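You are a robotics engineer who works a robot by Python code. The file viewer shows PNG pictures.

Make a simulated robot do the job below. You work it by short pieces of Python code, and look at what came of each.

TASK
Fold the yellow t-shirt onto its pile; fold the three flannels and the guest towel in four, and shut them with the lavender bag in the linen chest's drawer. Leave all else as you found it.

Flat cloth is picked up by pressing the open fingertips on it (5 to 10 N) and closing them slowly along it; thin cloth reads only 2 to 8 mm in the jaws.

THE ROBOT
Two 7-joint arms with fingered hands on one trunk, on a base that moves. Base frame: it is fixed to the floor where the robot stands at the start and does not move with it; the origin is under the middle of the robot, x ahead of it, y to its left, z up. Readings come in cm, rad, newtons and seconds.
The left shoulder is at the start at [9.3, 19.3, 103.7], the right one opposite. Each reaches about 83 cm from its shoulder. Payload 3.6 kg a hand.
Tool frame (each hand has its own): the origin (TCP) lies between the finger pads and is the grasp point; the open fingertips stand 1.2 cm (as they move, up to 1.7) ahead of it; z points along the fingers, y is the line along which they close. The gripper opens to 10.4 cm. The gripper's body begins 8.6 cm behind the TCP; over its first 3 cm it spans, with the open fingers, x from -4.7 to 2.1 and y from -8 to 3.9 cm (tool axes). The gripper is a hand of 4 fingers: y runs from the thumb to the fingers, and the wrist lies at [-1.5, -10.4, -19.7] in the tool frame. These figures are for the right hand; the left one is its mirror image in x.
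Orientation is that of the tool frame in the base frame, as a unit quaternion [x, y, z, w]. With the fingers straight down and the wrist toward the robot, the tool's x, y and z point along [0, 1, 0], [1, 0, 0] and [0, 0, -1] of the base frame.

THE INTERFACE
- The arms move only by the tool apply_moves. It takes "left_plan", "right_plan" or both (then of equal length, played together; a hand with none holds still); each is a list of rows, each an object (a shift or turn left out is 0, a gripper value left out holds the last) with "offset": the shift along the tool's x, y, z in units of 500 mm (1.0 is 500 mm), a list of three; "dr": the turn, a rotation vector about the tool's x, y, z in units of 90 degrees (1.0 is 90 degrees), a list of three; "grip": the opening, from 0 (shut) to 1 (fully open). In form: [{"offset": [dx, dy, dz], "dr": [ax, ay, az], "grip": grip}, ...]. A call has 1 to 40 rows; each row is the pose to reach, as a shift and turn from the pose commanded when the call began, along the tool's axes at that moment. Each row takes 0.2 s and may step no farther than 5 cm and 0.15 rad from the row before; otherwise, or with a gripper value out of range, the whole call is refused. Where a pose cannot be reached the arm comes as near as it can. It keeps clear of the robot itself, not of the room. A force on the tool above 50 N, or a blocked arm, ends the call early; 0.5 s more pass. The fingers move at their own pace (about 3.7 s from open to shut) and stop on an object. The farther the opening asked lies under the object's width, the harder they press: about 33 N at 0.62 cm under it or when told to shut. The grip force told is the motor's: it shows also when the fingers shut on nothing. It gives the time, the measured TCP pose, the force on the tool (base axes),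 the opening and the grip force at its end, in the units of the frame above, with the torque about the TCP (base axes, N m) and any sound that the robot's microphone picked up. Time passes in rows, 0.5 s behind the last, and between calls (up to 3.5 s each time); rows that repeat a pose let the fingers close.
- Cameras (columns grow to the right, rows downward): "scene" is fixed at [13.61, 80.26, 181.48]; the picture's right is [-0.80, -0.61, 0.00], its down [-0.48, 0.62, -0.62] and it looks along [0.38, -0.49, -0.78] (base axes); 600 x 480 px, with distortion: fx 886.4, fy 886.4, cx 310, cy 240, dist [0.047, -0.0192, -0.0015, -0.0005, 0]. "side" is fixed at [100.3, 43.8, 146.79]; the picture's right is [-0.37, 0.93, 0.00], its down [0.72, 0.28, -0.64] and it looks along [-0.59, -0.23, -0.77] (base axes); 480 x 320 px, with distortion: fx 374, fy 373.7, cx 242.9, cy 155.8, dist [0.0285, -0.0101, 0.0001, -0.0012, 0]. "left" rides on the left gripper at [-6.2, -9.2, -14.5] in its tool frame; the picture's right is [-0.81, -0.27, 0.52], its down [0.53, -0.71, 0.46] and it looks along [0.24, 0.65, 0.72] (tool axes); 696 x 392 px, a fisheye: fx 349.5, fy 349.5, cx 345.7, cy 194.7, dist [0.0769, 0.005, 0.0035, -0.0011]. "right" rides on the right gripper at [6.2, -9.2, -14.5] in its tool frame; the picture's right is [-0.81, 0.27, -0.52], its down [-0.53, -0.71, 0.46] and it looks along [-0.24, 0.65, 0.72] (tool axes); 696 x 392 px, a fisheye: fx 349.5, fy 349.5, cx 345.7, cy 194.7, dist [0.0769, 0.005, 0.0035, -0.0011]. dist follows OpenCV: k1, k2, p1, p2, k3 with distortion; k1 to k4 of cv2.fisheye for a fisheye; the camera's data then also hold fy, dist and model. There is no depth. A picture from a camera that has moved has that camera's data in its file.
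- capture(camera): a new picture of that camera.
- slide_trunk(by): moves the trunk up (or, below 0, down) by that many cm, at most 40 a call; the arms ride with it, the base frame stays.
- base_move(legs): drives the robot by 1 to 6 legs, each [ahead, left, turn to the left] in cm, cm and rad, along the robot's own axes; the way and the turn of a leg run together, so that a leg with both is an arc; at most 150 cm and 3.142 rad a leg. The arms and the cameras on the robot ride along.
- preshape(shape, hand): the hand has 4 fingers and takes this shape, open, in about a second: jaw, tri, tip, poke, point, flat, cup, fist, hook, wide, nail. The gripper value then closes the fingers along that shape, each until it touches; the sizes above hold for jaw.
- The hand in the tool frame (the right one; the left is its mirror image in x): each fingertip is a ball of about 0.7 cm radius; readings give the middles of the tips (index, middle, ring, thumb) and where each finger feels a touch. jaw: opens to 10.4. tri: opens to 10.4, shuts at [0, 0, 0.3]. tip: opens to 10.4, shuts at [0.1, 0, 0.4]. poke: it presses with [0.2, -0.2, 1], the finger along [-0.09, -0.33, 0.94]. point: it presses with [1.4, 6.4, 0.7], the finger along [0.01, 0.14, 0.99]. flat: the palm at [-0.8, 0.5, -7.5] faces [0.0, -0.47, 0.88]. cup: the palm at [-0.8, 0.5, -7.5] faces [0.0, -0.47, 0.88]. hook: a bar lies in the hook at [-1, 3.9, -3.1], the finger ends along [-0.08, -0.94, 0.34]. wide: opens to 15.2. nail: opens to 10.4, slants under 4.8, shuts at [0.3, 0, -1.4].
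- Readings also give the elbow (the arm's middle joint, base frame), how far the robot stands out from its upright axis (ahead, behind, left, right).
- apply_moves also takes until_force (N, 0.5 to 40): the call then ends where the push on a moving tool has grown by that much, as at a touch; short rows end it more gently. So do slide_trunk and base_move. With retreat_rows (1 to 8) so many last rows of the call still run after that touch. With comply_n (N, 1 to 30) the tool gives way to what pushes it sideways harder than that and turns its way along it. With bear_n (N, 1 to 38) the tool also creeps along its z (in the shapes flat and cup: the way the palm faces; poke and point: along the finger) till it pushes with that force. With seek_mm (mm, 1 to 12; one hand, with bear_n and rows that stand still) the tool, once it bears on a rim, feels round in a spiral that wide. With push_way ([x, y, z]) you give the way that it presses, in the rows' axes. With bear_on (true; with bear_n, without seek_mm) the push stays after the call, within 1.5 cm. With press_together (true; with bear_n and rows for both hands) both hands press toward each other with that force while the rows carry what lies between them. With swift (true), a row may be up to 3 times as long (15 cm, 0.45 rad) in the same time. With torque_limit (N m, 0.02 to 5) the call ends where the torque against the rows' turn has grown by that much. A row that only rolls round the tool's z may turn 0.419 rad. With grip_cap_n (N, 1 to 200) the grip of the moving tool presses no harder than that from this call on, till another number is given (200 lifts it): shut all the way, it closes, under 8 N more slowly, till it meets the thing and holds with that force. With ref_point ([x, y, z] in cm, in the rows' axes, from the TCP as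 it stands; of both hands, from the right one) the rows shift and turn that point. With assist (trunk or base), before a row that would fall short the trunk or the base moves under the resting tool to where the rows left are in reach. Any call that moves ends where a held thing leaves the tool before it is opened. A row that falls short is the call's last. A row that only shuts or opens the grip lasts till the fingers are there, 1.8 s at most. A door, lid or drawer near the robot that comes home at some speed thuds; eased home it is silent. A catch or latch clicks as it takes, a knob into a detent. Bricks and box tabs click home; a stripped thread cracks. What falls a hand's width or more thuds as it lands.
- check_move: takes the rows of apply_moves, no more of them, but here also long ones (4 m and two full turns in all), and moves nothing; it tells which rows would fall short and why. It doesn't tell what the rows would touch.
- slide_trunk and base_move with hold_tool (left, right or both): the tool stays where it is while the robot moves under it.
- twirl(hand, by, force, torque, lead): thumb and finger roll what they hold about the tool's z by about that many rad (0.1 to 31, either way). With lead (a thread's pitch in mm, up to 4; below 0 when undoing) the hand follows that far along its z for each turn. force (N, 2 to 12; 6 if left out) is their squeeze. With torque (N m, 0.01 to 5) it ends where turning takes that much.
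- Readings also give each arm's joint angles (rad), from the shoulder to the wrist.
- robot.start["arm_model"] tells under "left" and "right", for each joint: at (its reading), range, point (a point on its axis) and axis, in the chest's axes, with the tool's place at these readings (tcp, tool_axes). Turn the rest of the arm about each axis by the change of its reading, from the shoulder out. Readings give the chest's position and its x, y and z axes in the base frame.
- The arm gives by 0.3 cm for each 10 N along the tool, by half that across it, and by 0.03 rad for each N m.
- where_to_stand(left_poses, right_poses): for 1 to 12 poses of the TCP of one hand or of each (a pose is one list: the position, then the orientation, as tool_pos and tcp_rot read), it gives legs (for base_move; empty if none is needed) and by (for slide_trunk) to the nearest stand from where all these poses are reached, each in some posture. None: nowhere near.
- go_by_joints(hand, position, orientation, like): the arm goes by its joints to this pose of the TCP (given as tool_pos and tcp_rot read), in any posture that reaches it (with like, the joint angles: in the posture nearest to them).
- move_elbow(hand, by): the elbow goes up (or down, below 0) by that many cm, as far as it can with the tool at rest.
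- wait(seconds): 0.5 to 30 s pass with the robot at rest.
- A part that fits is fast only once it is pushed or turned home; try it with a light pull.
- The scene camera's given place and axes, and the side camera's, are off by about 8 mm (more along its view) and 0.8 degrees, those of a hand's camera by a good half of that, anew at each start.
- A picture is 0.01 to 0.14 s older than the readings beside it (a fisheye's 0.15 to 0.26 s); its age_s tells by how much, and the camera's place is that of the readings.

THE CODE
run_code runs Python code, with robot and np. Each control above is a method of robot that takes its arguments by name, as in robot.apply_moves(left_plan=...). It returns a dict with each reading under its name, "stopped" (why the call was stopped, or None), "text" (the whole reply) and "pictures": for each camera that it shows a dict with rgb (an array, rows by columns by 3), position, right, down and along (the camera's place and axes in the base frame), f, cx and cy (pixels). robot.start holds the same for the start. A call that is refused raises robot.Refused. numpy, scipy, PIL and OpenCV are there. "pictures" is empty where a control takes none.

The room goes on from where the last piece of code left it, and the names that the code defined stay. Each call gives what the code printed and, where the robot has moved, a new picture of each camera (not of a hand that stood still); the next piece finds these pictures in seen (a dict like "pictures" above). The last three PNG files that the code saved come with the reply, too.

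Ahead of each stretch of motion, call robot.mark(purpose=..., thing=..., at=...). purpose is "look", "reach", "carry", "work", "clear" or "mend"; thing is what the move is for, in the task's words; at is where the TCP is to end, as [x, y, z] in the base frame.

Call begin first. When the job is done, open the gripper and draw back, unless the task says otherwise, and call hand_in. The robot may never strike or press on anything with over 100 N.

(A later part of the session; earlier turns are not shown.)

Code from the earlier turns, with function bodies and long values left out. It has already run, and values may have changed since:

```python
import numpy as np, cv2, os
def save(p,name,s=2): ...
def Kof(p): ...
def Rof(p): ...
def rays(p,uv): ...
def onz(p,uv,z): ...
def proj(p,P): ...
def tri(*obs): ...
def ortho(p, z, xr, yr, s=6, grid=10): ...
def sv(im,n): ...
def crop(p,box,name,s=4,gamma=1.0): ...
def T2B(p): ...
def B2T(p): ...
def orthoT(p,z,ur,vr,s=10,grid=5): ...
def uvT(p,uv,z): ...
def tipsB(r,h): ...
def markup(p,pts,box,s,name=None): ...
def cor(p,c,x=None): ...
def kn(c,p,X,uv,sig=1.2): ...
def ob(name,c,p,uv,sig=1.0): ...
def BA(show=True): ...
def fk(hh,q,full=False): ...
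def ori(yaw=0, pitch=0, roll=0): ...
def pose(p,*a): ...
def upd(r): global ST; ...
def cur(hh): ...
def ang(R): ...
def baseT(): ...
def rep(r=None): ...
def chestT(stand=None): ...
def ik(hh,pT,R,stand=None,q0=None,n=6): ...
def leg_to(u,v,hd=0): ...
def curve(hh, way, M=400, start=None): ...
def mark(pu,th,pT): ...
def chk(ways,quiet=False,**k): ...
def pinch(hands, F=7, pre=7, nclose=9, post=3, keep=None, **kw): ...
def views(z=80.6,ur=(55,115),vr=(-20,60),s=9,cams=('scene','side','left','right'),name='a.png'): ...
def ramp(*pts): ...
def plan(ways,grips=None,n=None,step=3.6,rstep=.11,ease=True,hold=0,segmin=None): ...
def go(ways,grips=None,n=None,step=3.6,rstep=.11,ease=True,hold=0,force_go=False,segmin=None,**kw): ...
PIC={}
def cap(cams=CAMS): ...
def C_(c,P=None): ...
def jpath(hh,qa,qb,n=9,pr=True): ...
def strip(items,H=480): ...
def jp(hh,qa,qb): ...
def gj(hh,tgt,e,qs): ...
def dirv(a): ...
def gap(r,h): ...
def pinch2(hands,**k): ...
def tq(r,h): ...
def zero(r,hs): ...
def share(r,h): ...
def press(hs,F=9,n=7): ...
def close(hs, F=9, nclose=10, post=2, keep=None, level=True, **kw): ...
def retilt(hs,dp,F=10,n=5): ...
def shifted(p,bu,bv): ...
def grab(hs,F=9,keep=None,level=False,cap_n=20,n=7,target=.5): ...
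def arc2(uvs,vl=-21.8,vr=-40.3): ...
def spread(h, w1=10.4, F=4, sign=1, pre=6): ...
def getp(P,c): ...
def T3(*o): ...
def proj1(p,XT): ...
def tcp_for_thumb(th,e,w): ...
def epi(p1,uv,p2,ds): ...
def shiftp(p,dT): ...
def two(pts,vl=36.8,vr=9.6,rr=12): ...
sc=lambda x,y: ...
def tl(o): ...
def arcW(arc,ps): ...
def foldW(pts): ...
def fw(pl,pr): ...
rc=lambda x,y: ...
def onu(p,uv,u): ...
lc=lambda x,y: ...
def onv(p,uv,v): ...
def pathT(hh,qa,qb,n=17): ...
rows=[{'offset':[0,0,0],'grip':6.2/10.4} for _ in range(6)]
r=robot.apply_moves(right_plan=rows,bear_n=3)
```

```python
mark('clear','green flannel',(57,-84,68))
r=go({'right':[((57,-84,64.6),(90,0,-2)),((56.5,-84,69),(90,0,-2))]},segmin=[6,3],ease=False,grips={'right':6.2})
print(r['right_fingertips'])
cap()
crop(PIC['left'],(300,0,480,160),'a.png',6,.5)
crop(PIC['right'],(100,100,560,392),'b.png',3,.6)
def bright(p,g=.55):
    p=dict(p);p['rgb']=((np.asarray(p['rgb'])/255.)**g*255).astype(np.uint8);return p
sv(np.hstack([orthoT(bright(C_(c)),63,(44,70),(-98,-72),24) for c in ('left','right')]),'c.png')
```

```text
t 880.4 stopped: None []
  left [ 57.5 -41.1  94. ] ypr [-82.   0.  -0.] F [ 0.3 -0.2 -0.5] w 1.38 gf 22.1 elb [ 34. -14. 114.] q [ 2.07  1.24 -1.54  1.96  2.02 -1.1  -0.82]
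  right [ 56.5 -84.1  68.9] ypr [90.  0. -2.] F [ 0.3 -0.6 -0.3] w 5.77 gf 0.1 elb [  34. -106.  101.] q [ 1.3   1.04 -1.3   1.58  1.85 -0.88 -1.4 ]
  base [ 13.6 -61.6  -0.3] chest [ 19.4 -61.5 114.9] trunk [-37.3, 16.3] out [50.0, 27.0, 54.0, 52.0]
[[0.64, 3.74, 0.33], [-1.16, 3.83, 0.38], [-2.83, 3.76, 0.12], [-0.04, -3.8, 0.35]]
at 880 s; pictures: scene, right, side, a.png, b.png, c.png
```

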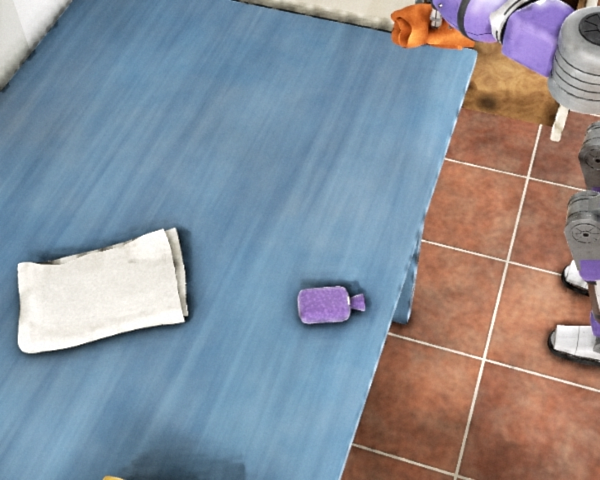

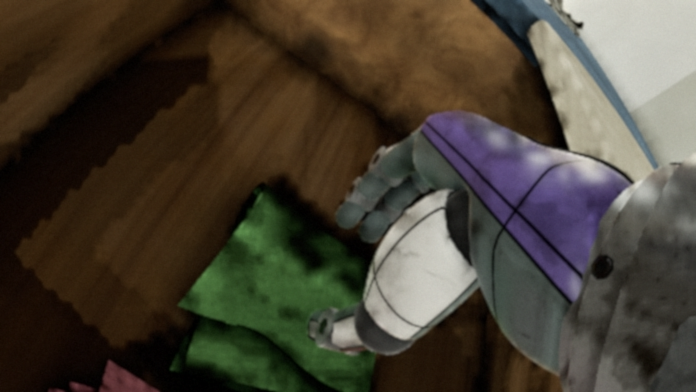

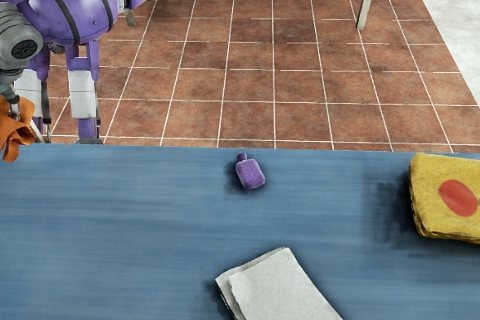

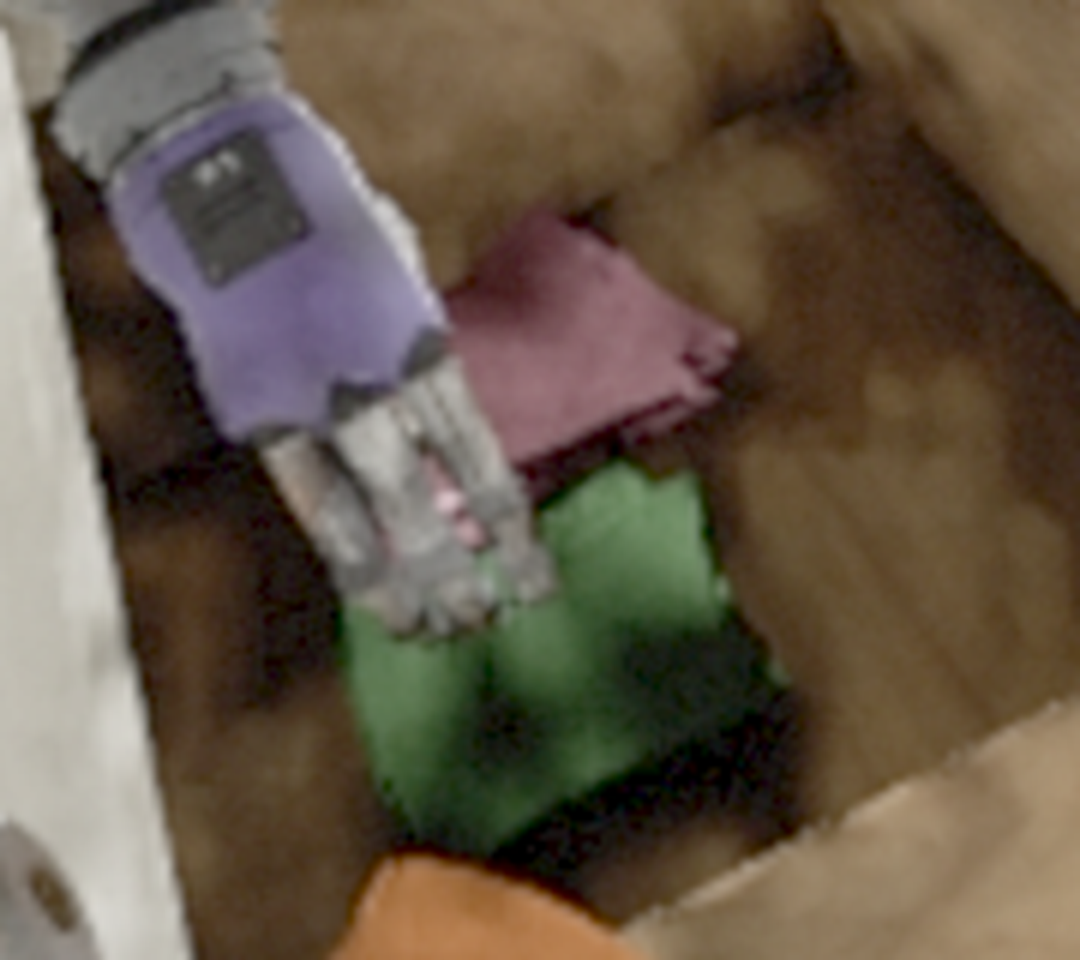

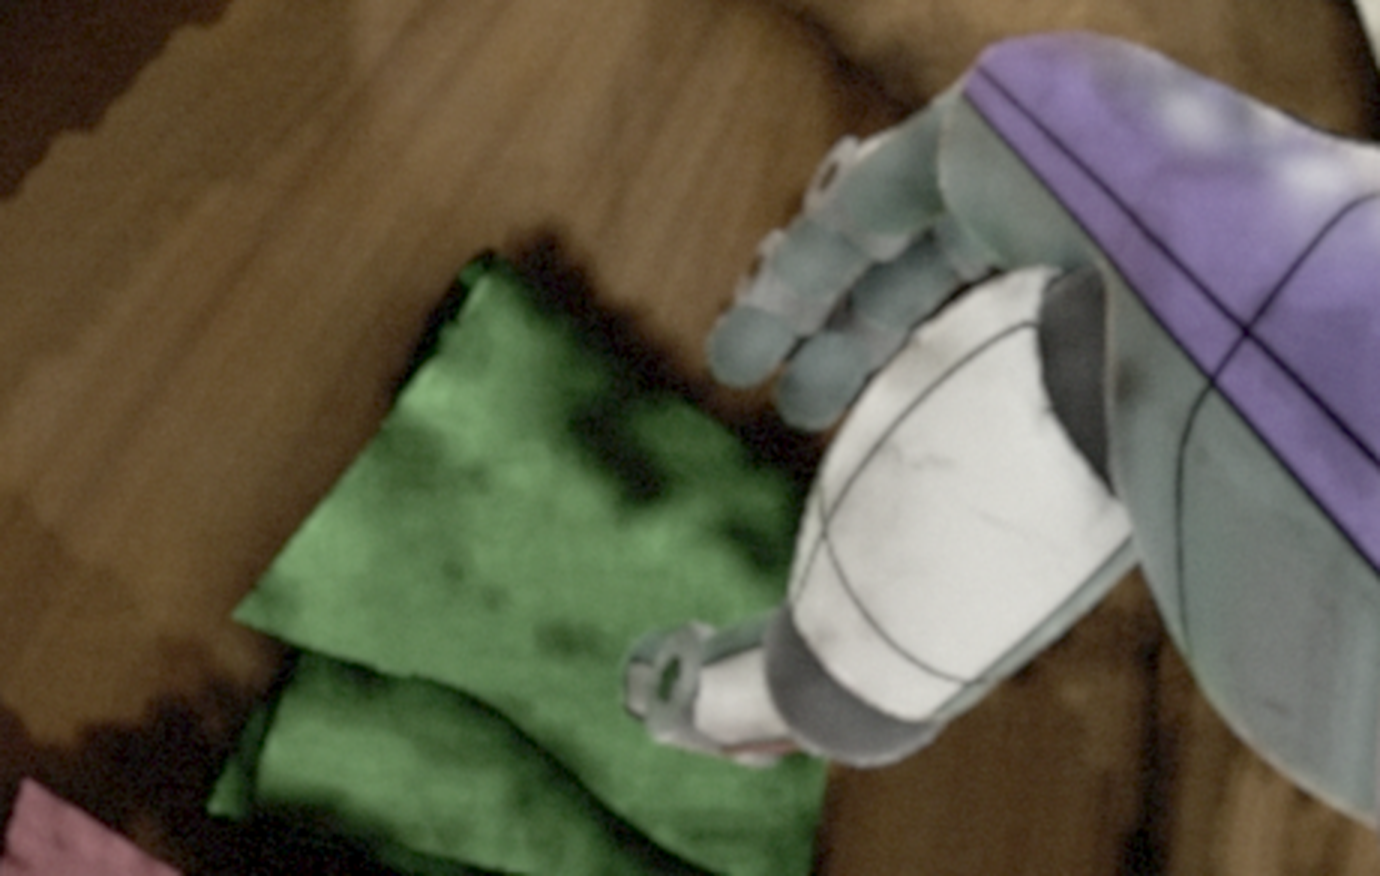

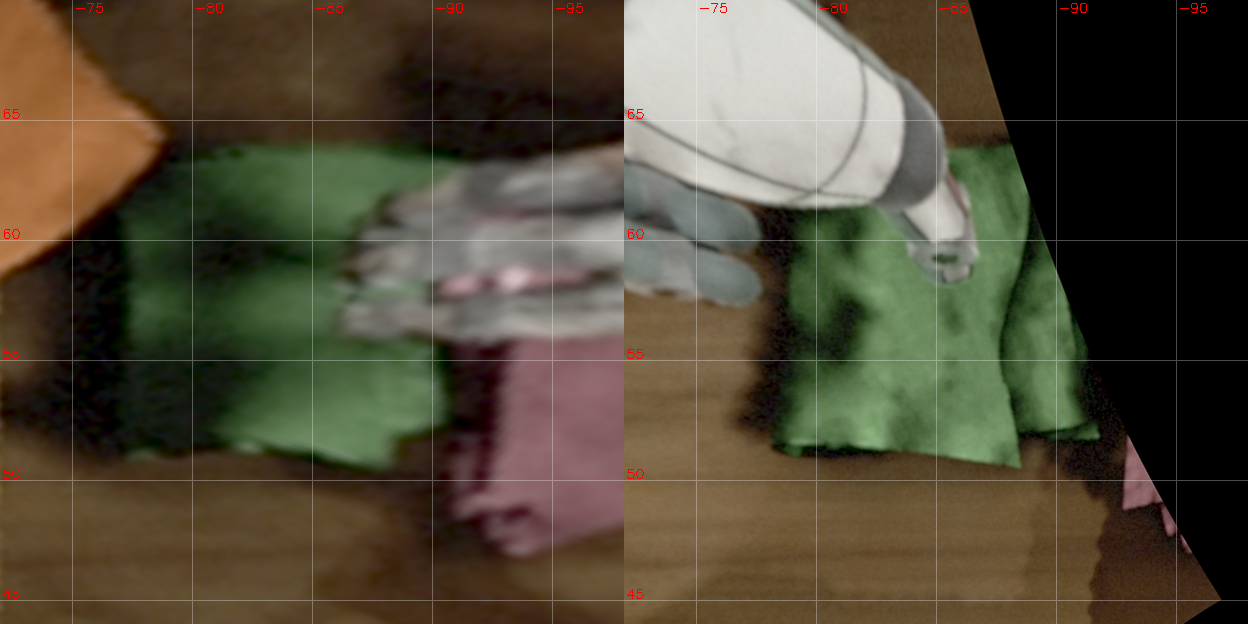

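```python
mark('carry','orange flannel',(43.8,-84.7,63.6))
WR=[((55,-89,82),(90,0,-2)),((54,-103,91),(87,0,0)),((54,-108,92),(85,0,0))]
WL=[((56,-46,94),(-83,0,0)),((50,-64,92),(-86,0,-2)),((46,-83,86),(-90,0,-5))]
r=go({'right':WR,'left':WL})
r=go({'left':[((45,-89.5,77),(-90,0,-6)),((44.6,-90.3,70.3),(-90,0,-6)),((44.1,-87.5,67.8),(-90,0,-6)),((43.9,-84.3,66.8),(-90,0,-6))]},step=3.0,segmin=[3,2.5,2.5,2.5])
print(gap(r,'left'))
cap()
crop(PIC['left'],(140,60,600,392),'a.png',3,.6)
crop(PIC['right'],(0,60,420,392),'b.png',3,.55)
```

```text
t 884.4 stopped: None []
  left [ 46.1 -83.   86. ] ypr [-90.   0.  -5.] F [ 0.4 -0.  -0.4] w 1.35 gf 21.9 elb [ 52. -44. 109.] q [ 1.96  0.04 -1.7   1.8   1.31 -0.82  0.28]
  right [  53.8 -108.1   92. ] ypr [85. -0. -0.] F [ 0.3 -0.3 -0.1] w 5.9 gf 0.1 elb [  26. -112.  112.] q [ 1.53  1.48 -1.01  1.36  2.17 -1.58 -1.63]
  base [ 13.6 -61.6  -0.3] chest [ 19.5 -61.5 114.8] trunk [-37.3, 16.3] out [46.0, 27.0, 26.0, 65.0]
t 887.8 stopped: None []
  left [ 43.8 -84.4  66.8] ypr [-90.   0.  -6.] F [ 0.6 -0.1 -0.2] w 1.35 gf 21.4 elb [ 43. -46.  92.] q [ 1.31 -0.02 -1.6   1.41  0.97 -0.81 -0.13]
  right [  53.8 -108.1   91.9] ypr [85. -0. -0.] F [ 0.2 -0.5  0.1] w 5.9 gf 0.1 elb [  26. -112.  112.] q [ 1.53  1.48 -1.02  1.36  2.17 -1.58 -1.63]
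  base [ 13.6 -61.6  -0.3] chest [ 19.4 -61.5 115. ] trunk [-37.3, 16.3] out [45.0, 27.0, 26.0, 65.0]
(2.74, 0.24)
at 888 s; pictures: scene, right, left, side, a.png, b.png
```

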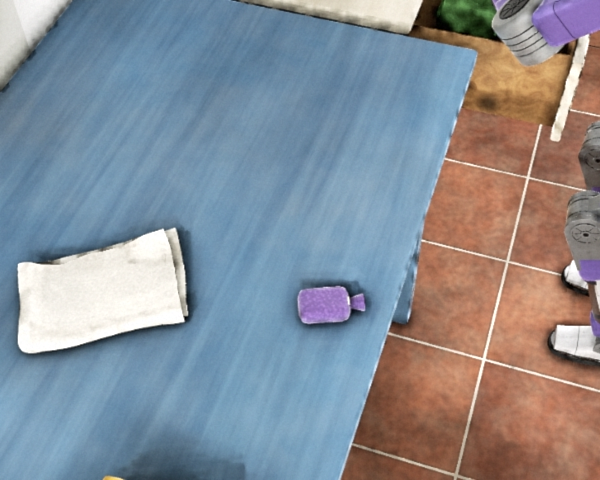

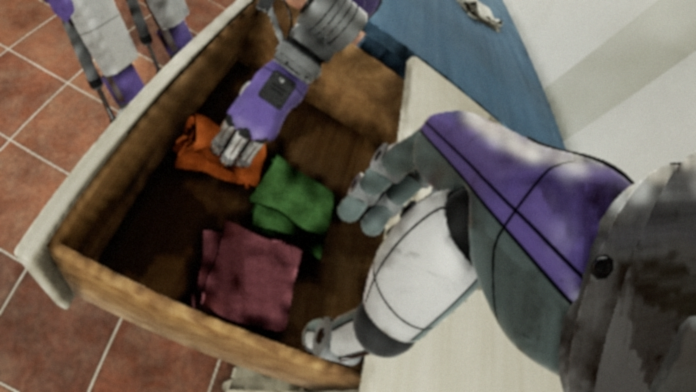

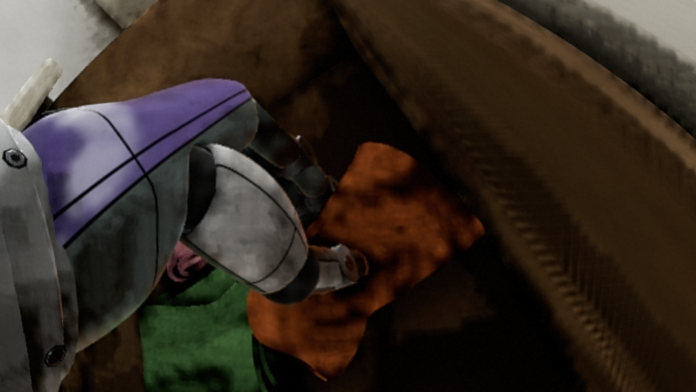

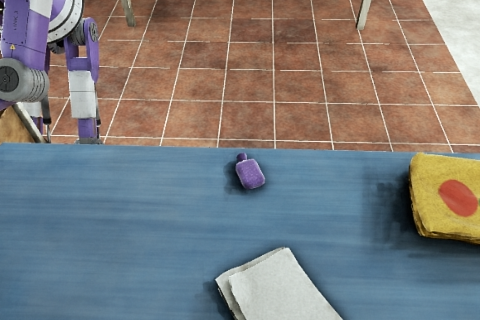

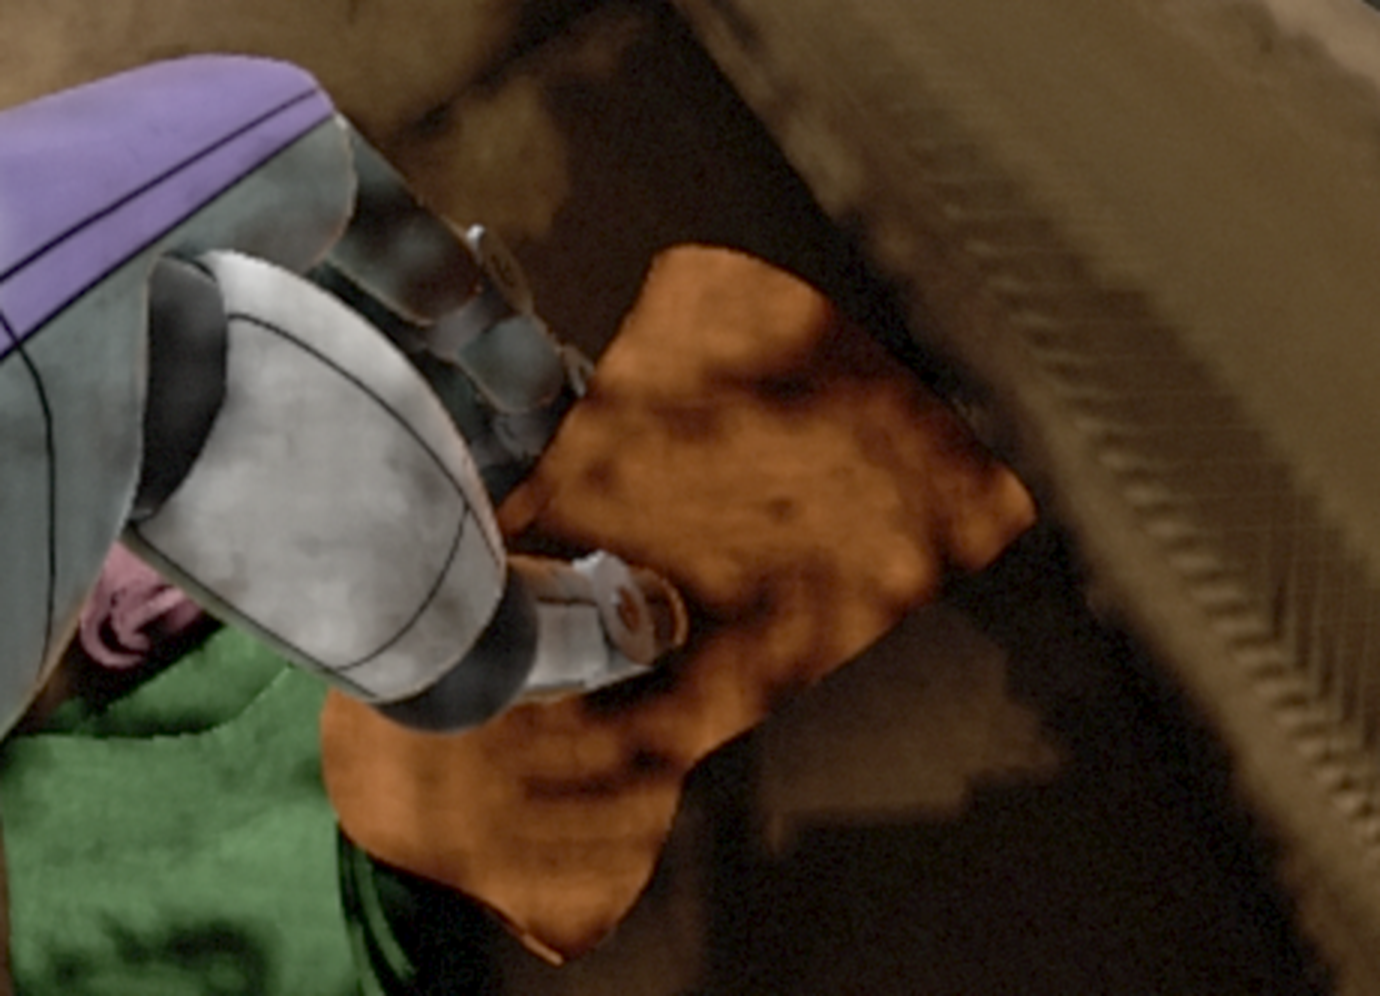

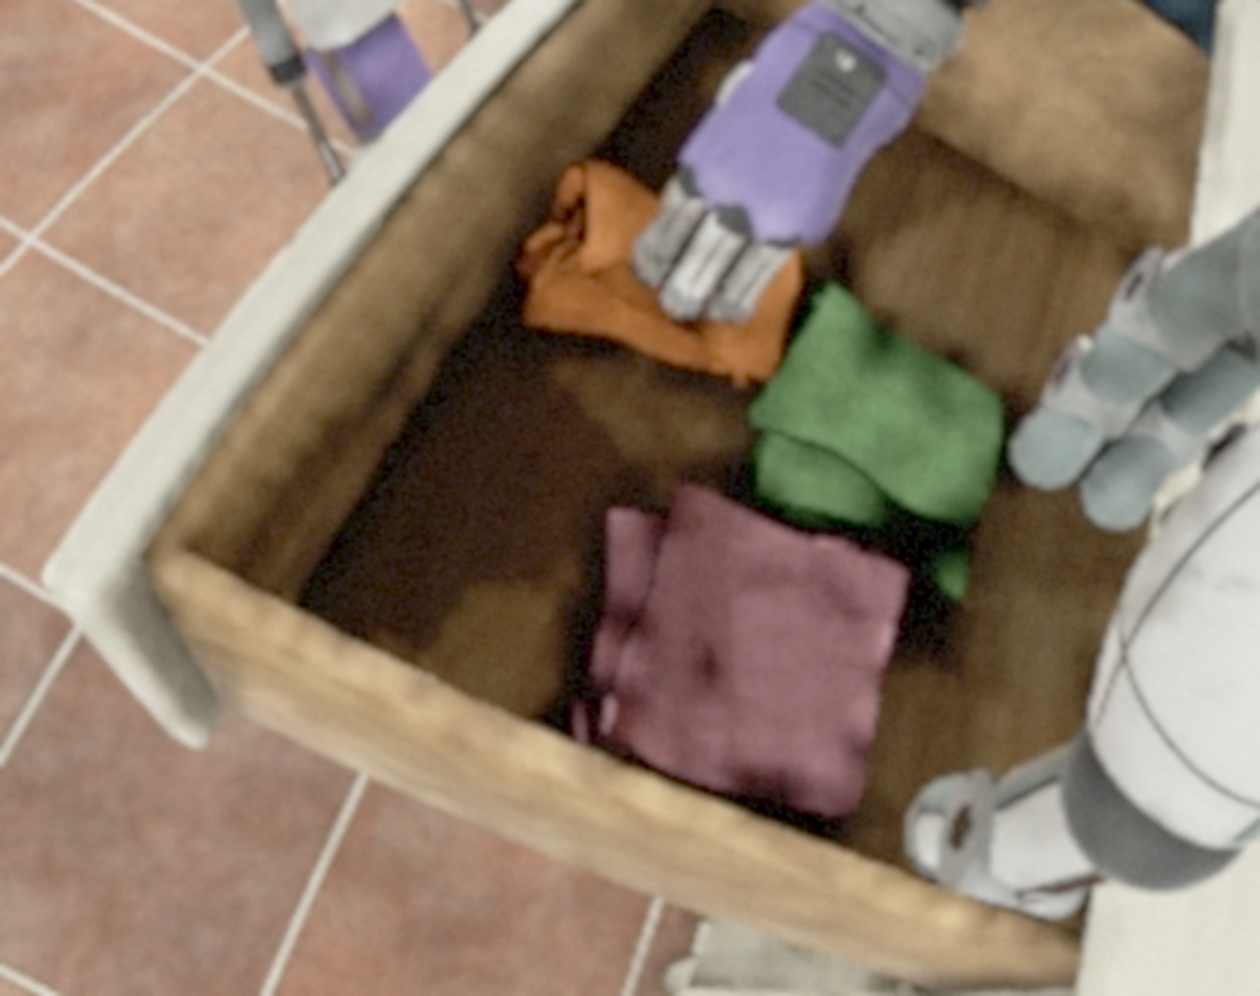

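```python
r=go({'left':[((43.9,-84.7,65),(-90,0,-5)),((43.9,-85.1,62.6),(-90,0,-5))]},segmin=[2,4],ease=False,until_force=4)
r=spread('left',6.7,F=3,sign=0,pre=1)
print(B2T(tipsB(r,'left')).round(1))
cap()
crop(PIC['left'],(140,60,600,392),'a.png',3,.6)
crop(PIC['right'],(130,70,360,280),'b.png',5,.55)
```

```text
t 890.2 stopped: stopped in row 6 (left hand): the force on the tool changed by as much as was asked; the commanded pose now lies on the row's line, as far along as the tool got []
  left [ 43.9 -85.   63.6] ypr [-90.  -0.  -5.] F [ 0.5 -0.8  2. ] w 1.35 gf 22.0 elb [ 42. -47.  91.] q [ 1.26 -0.06 -1.62  1.27  0.98 -0.75 -0.21]
  right [  53.8 -108.    92. ] ypr [85. -0. -0.] F [ 0.2 -0.5  0.1] w 5.9 gf 0.2 elb [  26. -112.  112.] q [ 1.53  1.48 -1.02  1.36  2.17 -1.58 -1.63]
  base [ 13.6 -61.6  -0.3] chest [ 19.4 -61.5 115. ] trunk [-37.3, 16.3] out [45.0, 27.0, 26.0, 65.0]
t 893.9 stopped: None []
  left [ 43.8 -84.9  63.4] ypr [-90.   0.  -5.] F [ 0.3 -0.9  1.9] w 5.38 gf 10.5 elb [ 42. -47.  91.] q [ 1.26 -0.06 -1.62  1.27  0.98 -0.74 -0.21]
  right [  53.8 -108.1   92. ] ypr [85. -0. -0.] F [ 0.2 -0.4  0.1] w 5.9 gf 0.0 elb [  26. -112.  112.] q [ 1.53  1.48 -1.02  1.36  2.17 -1.58 -1.63]
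  base [ 13.6 -61.6  -0.3] chest [ 19.4 -61.5 115. ] trunk [-37.3, 16.3] out [45.0, 27.0, 26.0, 65.0]
[[ 43.3 -88.5  63. ]
 [ 44.8 -88.9  62.8]
 [ 46.5 -88.8  63. ]
 [ 43.7 -82.5  63.2]]
at 895 s; pictures: scene, left, side, a.png, b.png
```

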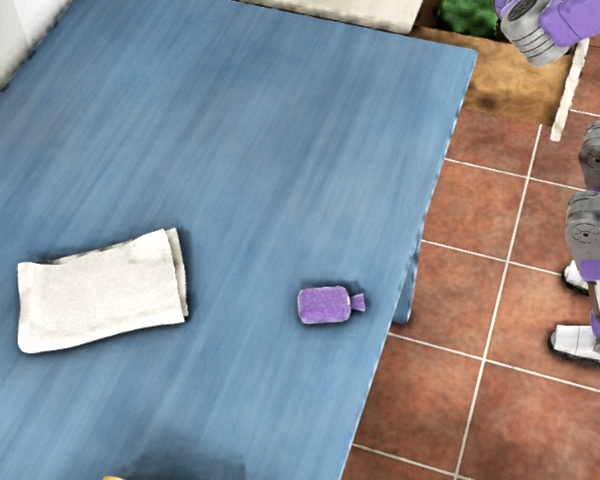

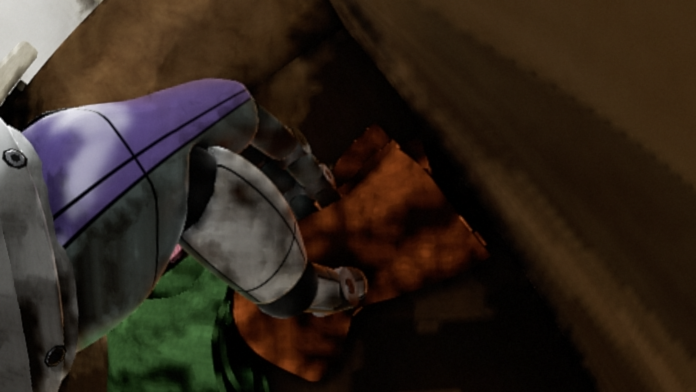

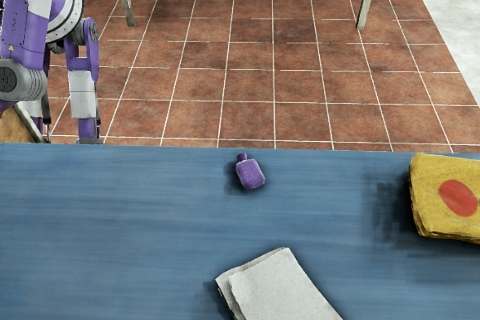

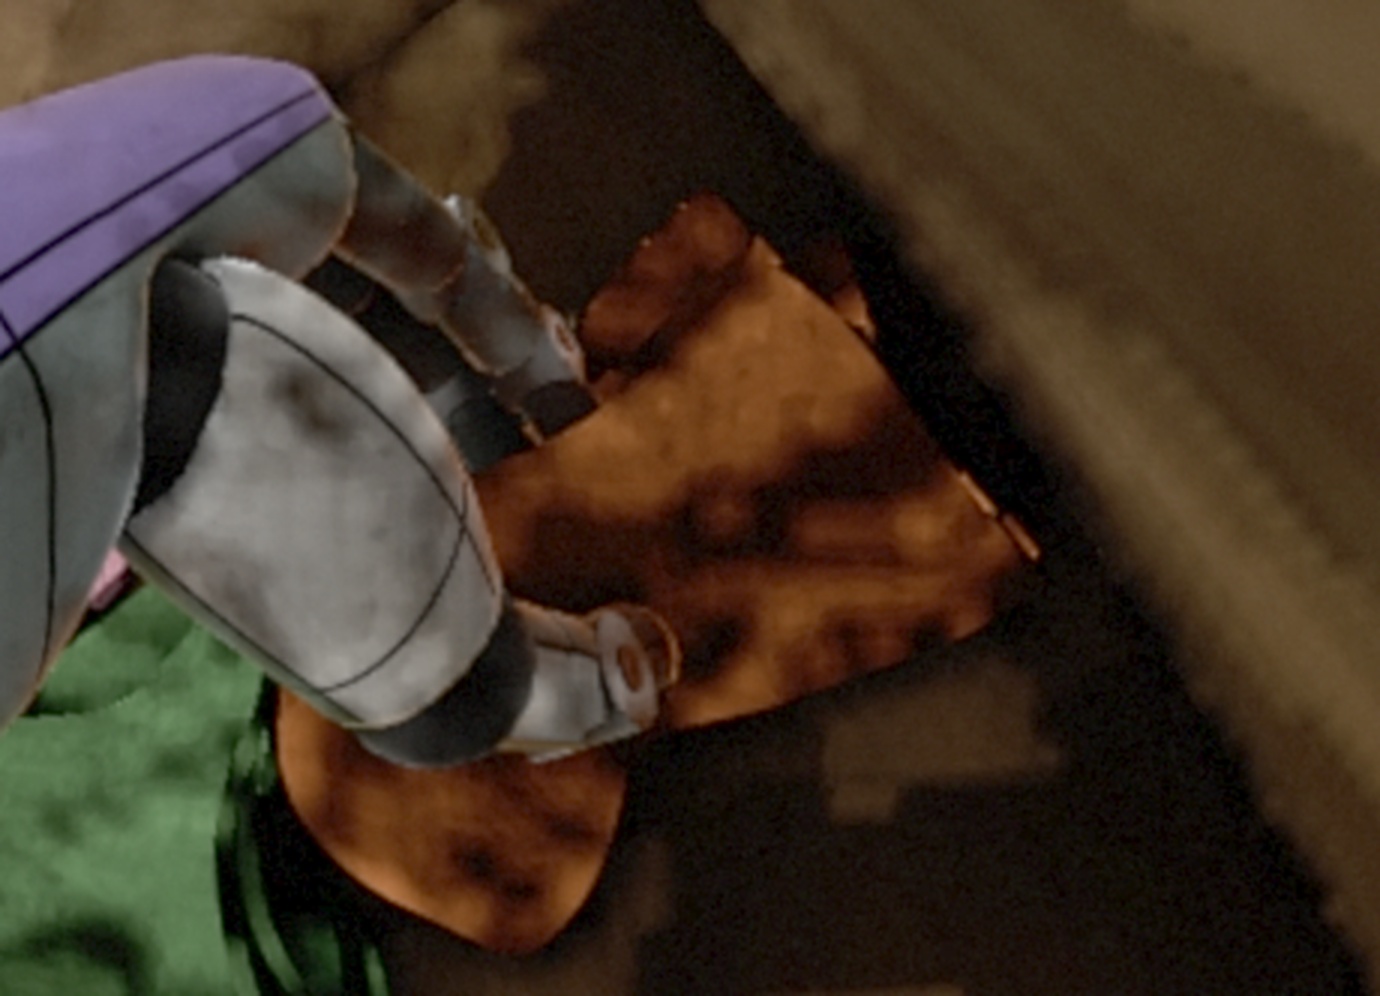

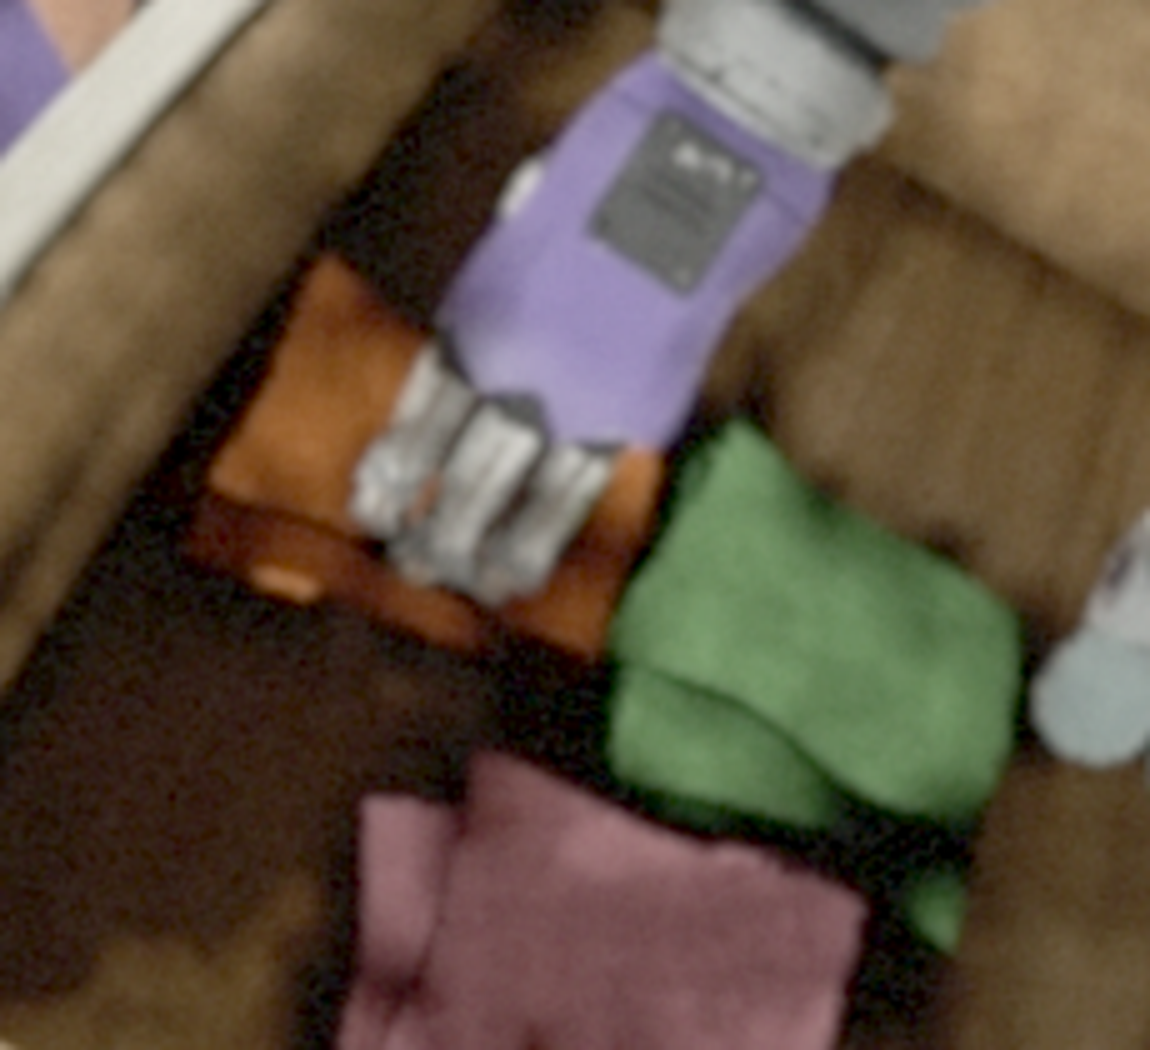

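```python
mark('clear','orange flannel',(48,-72,88))
r=go({'left':[((43.9,-84.9,64.7),(-90,0,-5)),((44.5,-84.5,69),(-90,0,-5)),((47,-78,81),(-86,0,-2))]},segmin=[6,2.5,3],ease=False,grips={'left':7.0})
cap()
crop(PIC['left'],(140,60,600,392),'a.png',3,.6)
crop(PIC['right'],(130,70,360,350),'b.png',4,.55)
sv(np.hstack([orthoT(bright(C_(c)),63.2,(34,70),(-110,-72),18) for c in ('left','right')]),'c.png')
```

```text
t 897.9 stopped: None []
  left [ 46.9 -78.   81. ] ypr [-86.  -0.  -2.] F [ 0.4 -0.1 -0.2] w 6.89 gf 0.1 elb [ 47. -39.  97.] q [ 1.5   0.21 -1.43  1.92  0.96 -1.12  0.14]
  right [  53.8 -108.1   91.9] ypr [85. -0. -0.] F [ 0.2 -0.4  0.1] w 5.9 gf 0.1 elb [  26. -112.  112.] q [ 1.53  1.48 -1.02  1.36  2.17 -1.58 -1.63]
  base [ 13.6 -61.6  -0.3] chest [ 19.4 -61.5 115. ] trunk [-37.3, 16.3] out [45.0, 27.0, 29.0, 65.0]
at 898 s; pictures: scene, left, side, a.png, b.png, c.png
```

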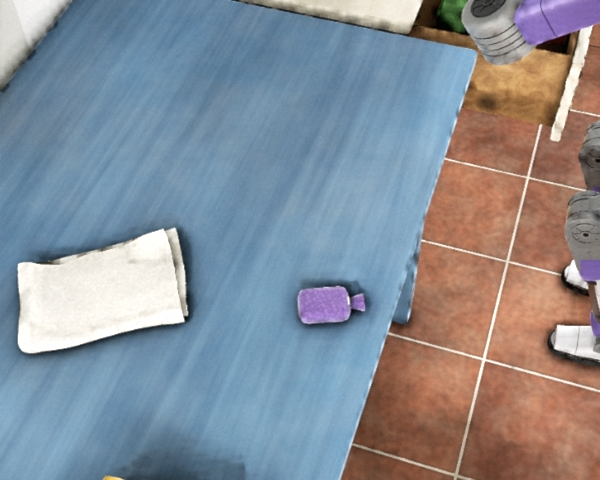

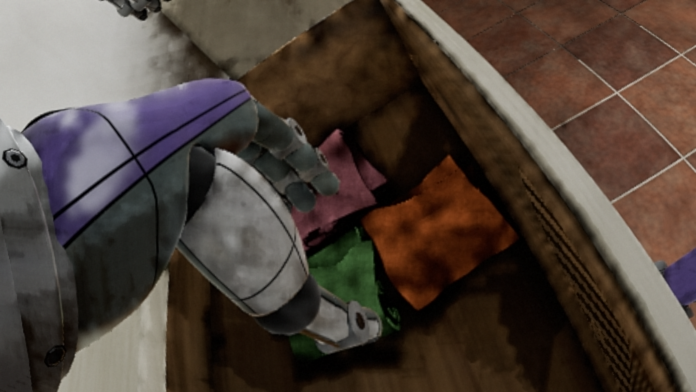

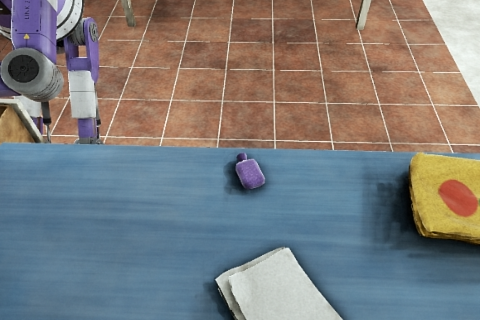

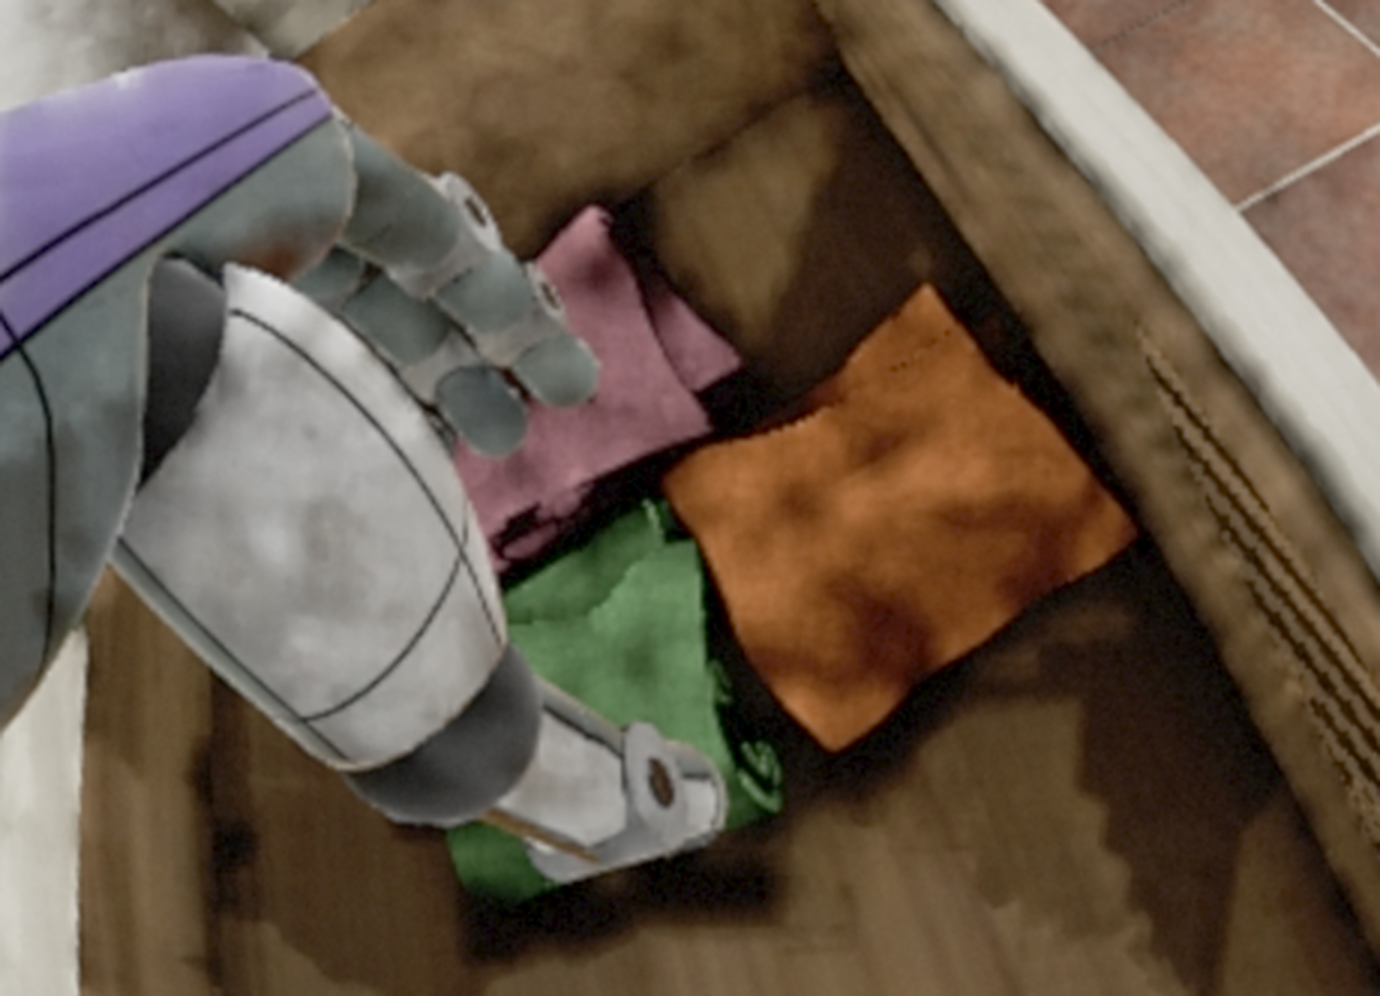

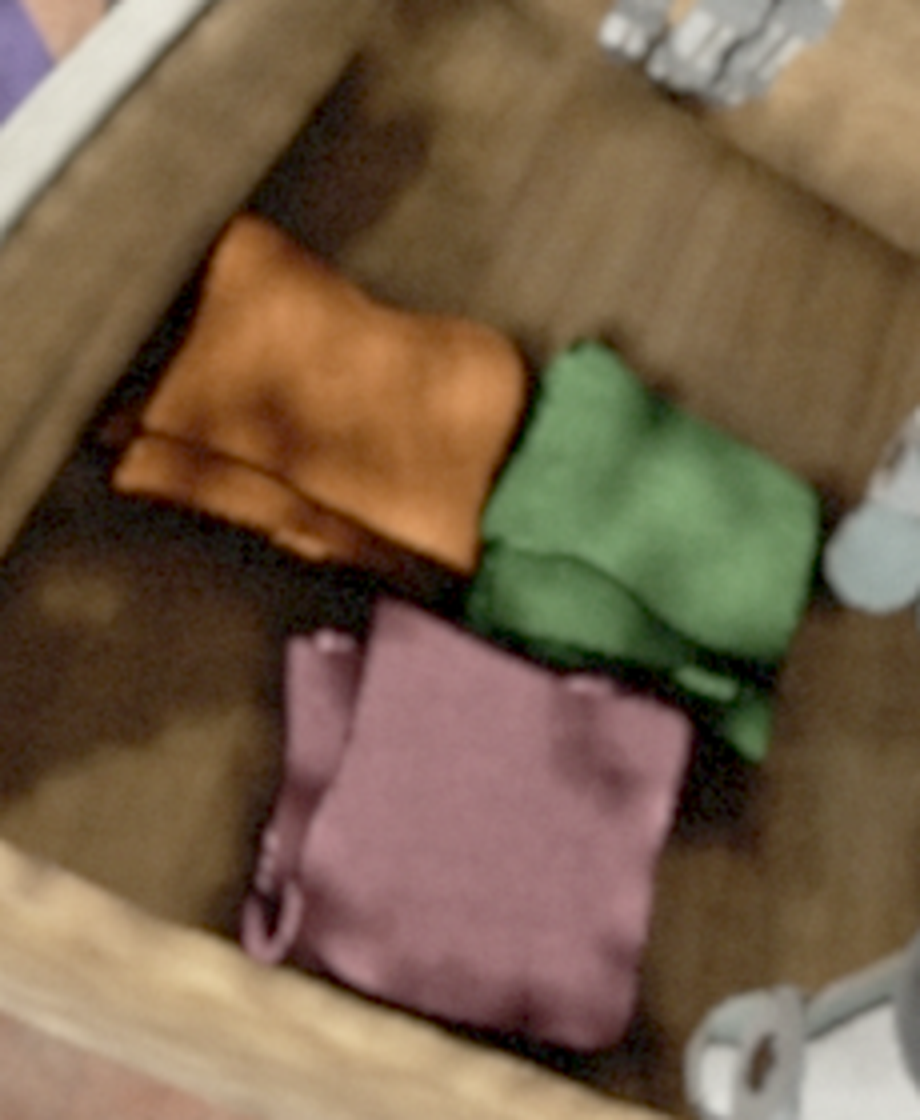

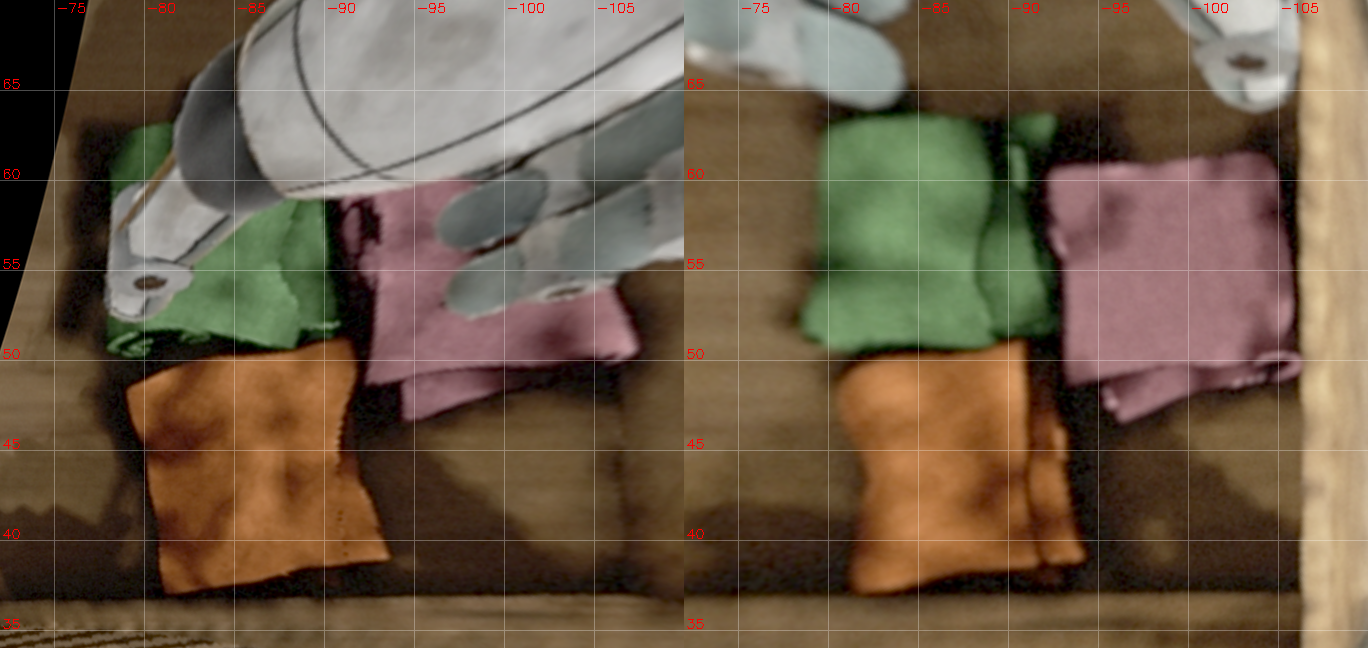

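```python
sv(np.hstack([orthoT(C_(c),82.3,(72,108),(-4,32),18) for c in ('scene','side')]),'a.png')
sv(np.hstack([orthoT(C_(c),83,(50,68),(-2,16),32) for c in ('scene','side')]),'b.png')
for st in [(30,10,20),(31,12,22),(30,13,24)]:
    print(st,ik('right',(88.5,14.2,82),ori(121,0,0),st,np.array([1.72,0.58,-1.22,1.02,1.86,-1.28,-1.29]),1),
      ik('left',(60,7,82),ori(-72,0,0),st,np.array([1.87,0.8,-1.61,2.2,1.5,-1.,-0.3]),1),
      ik('left',(60,7,92),ori(-72,0,0),st,np.array([1.87,0.8,-1.61,2.2,1.5,-1.,-0.3]),1))
```

```text
(30, 10, 20) (np.float64(0.0), array([ 1.7 ,  0.64, -1.23,  1.11,  1.88, -1.38, -1.42]), array([ 73., -12., 104.])) (np.float64(0.0), array([ 1.64,  0.29, -1.63,  2.17,  0.92, -1.04,  0.31]), array([ 54.,  46., 100.])) (np.float64(0.0), array([ 1.89,  0.26, -1.49,  2.26,  1.18, -1.12,  0.42]), array([ 57.,  46., 108.]))
(31, 12, 22) (np.float64(0.0), array([ 1.66,  0.77, -1.22,  1.24,  1.9 , -1.36, -1.4 ]), array([ 73., -13., 105.])) (np.float64(0.0), array([ 1.62,  0.19, -1.64,  2.15,  0.89, -1.08,  0.34]), array([ 55.,  46., 100.])) (np.float64(0.0), array([ 1.94,  0.15, -1.54,  2.24,  1.16, -1.09,  0.49]), array([ 59.,  46., 109.]))
(30, 13, 24) (np.float64(0.0), array([ 1.65,  0.83, -1.2 ,  1.23,  1.92, -1.37, -1.43]), array([ 73., -12., 105.])) (np.float64(0.0), array([ 1.61,  0.12, -1.62,  2.07,  0.92, -1.08,  0.28]), array([54., 46., 99.])) (np.float64(0.0), array([ 1.93,  0.08, -1.53,  2.16,  1.19, -1.09,  0.44]), array([ 57.,  46., 109.]))
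at 898 s; pictures: a.png, b.png
```

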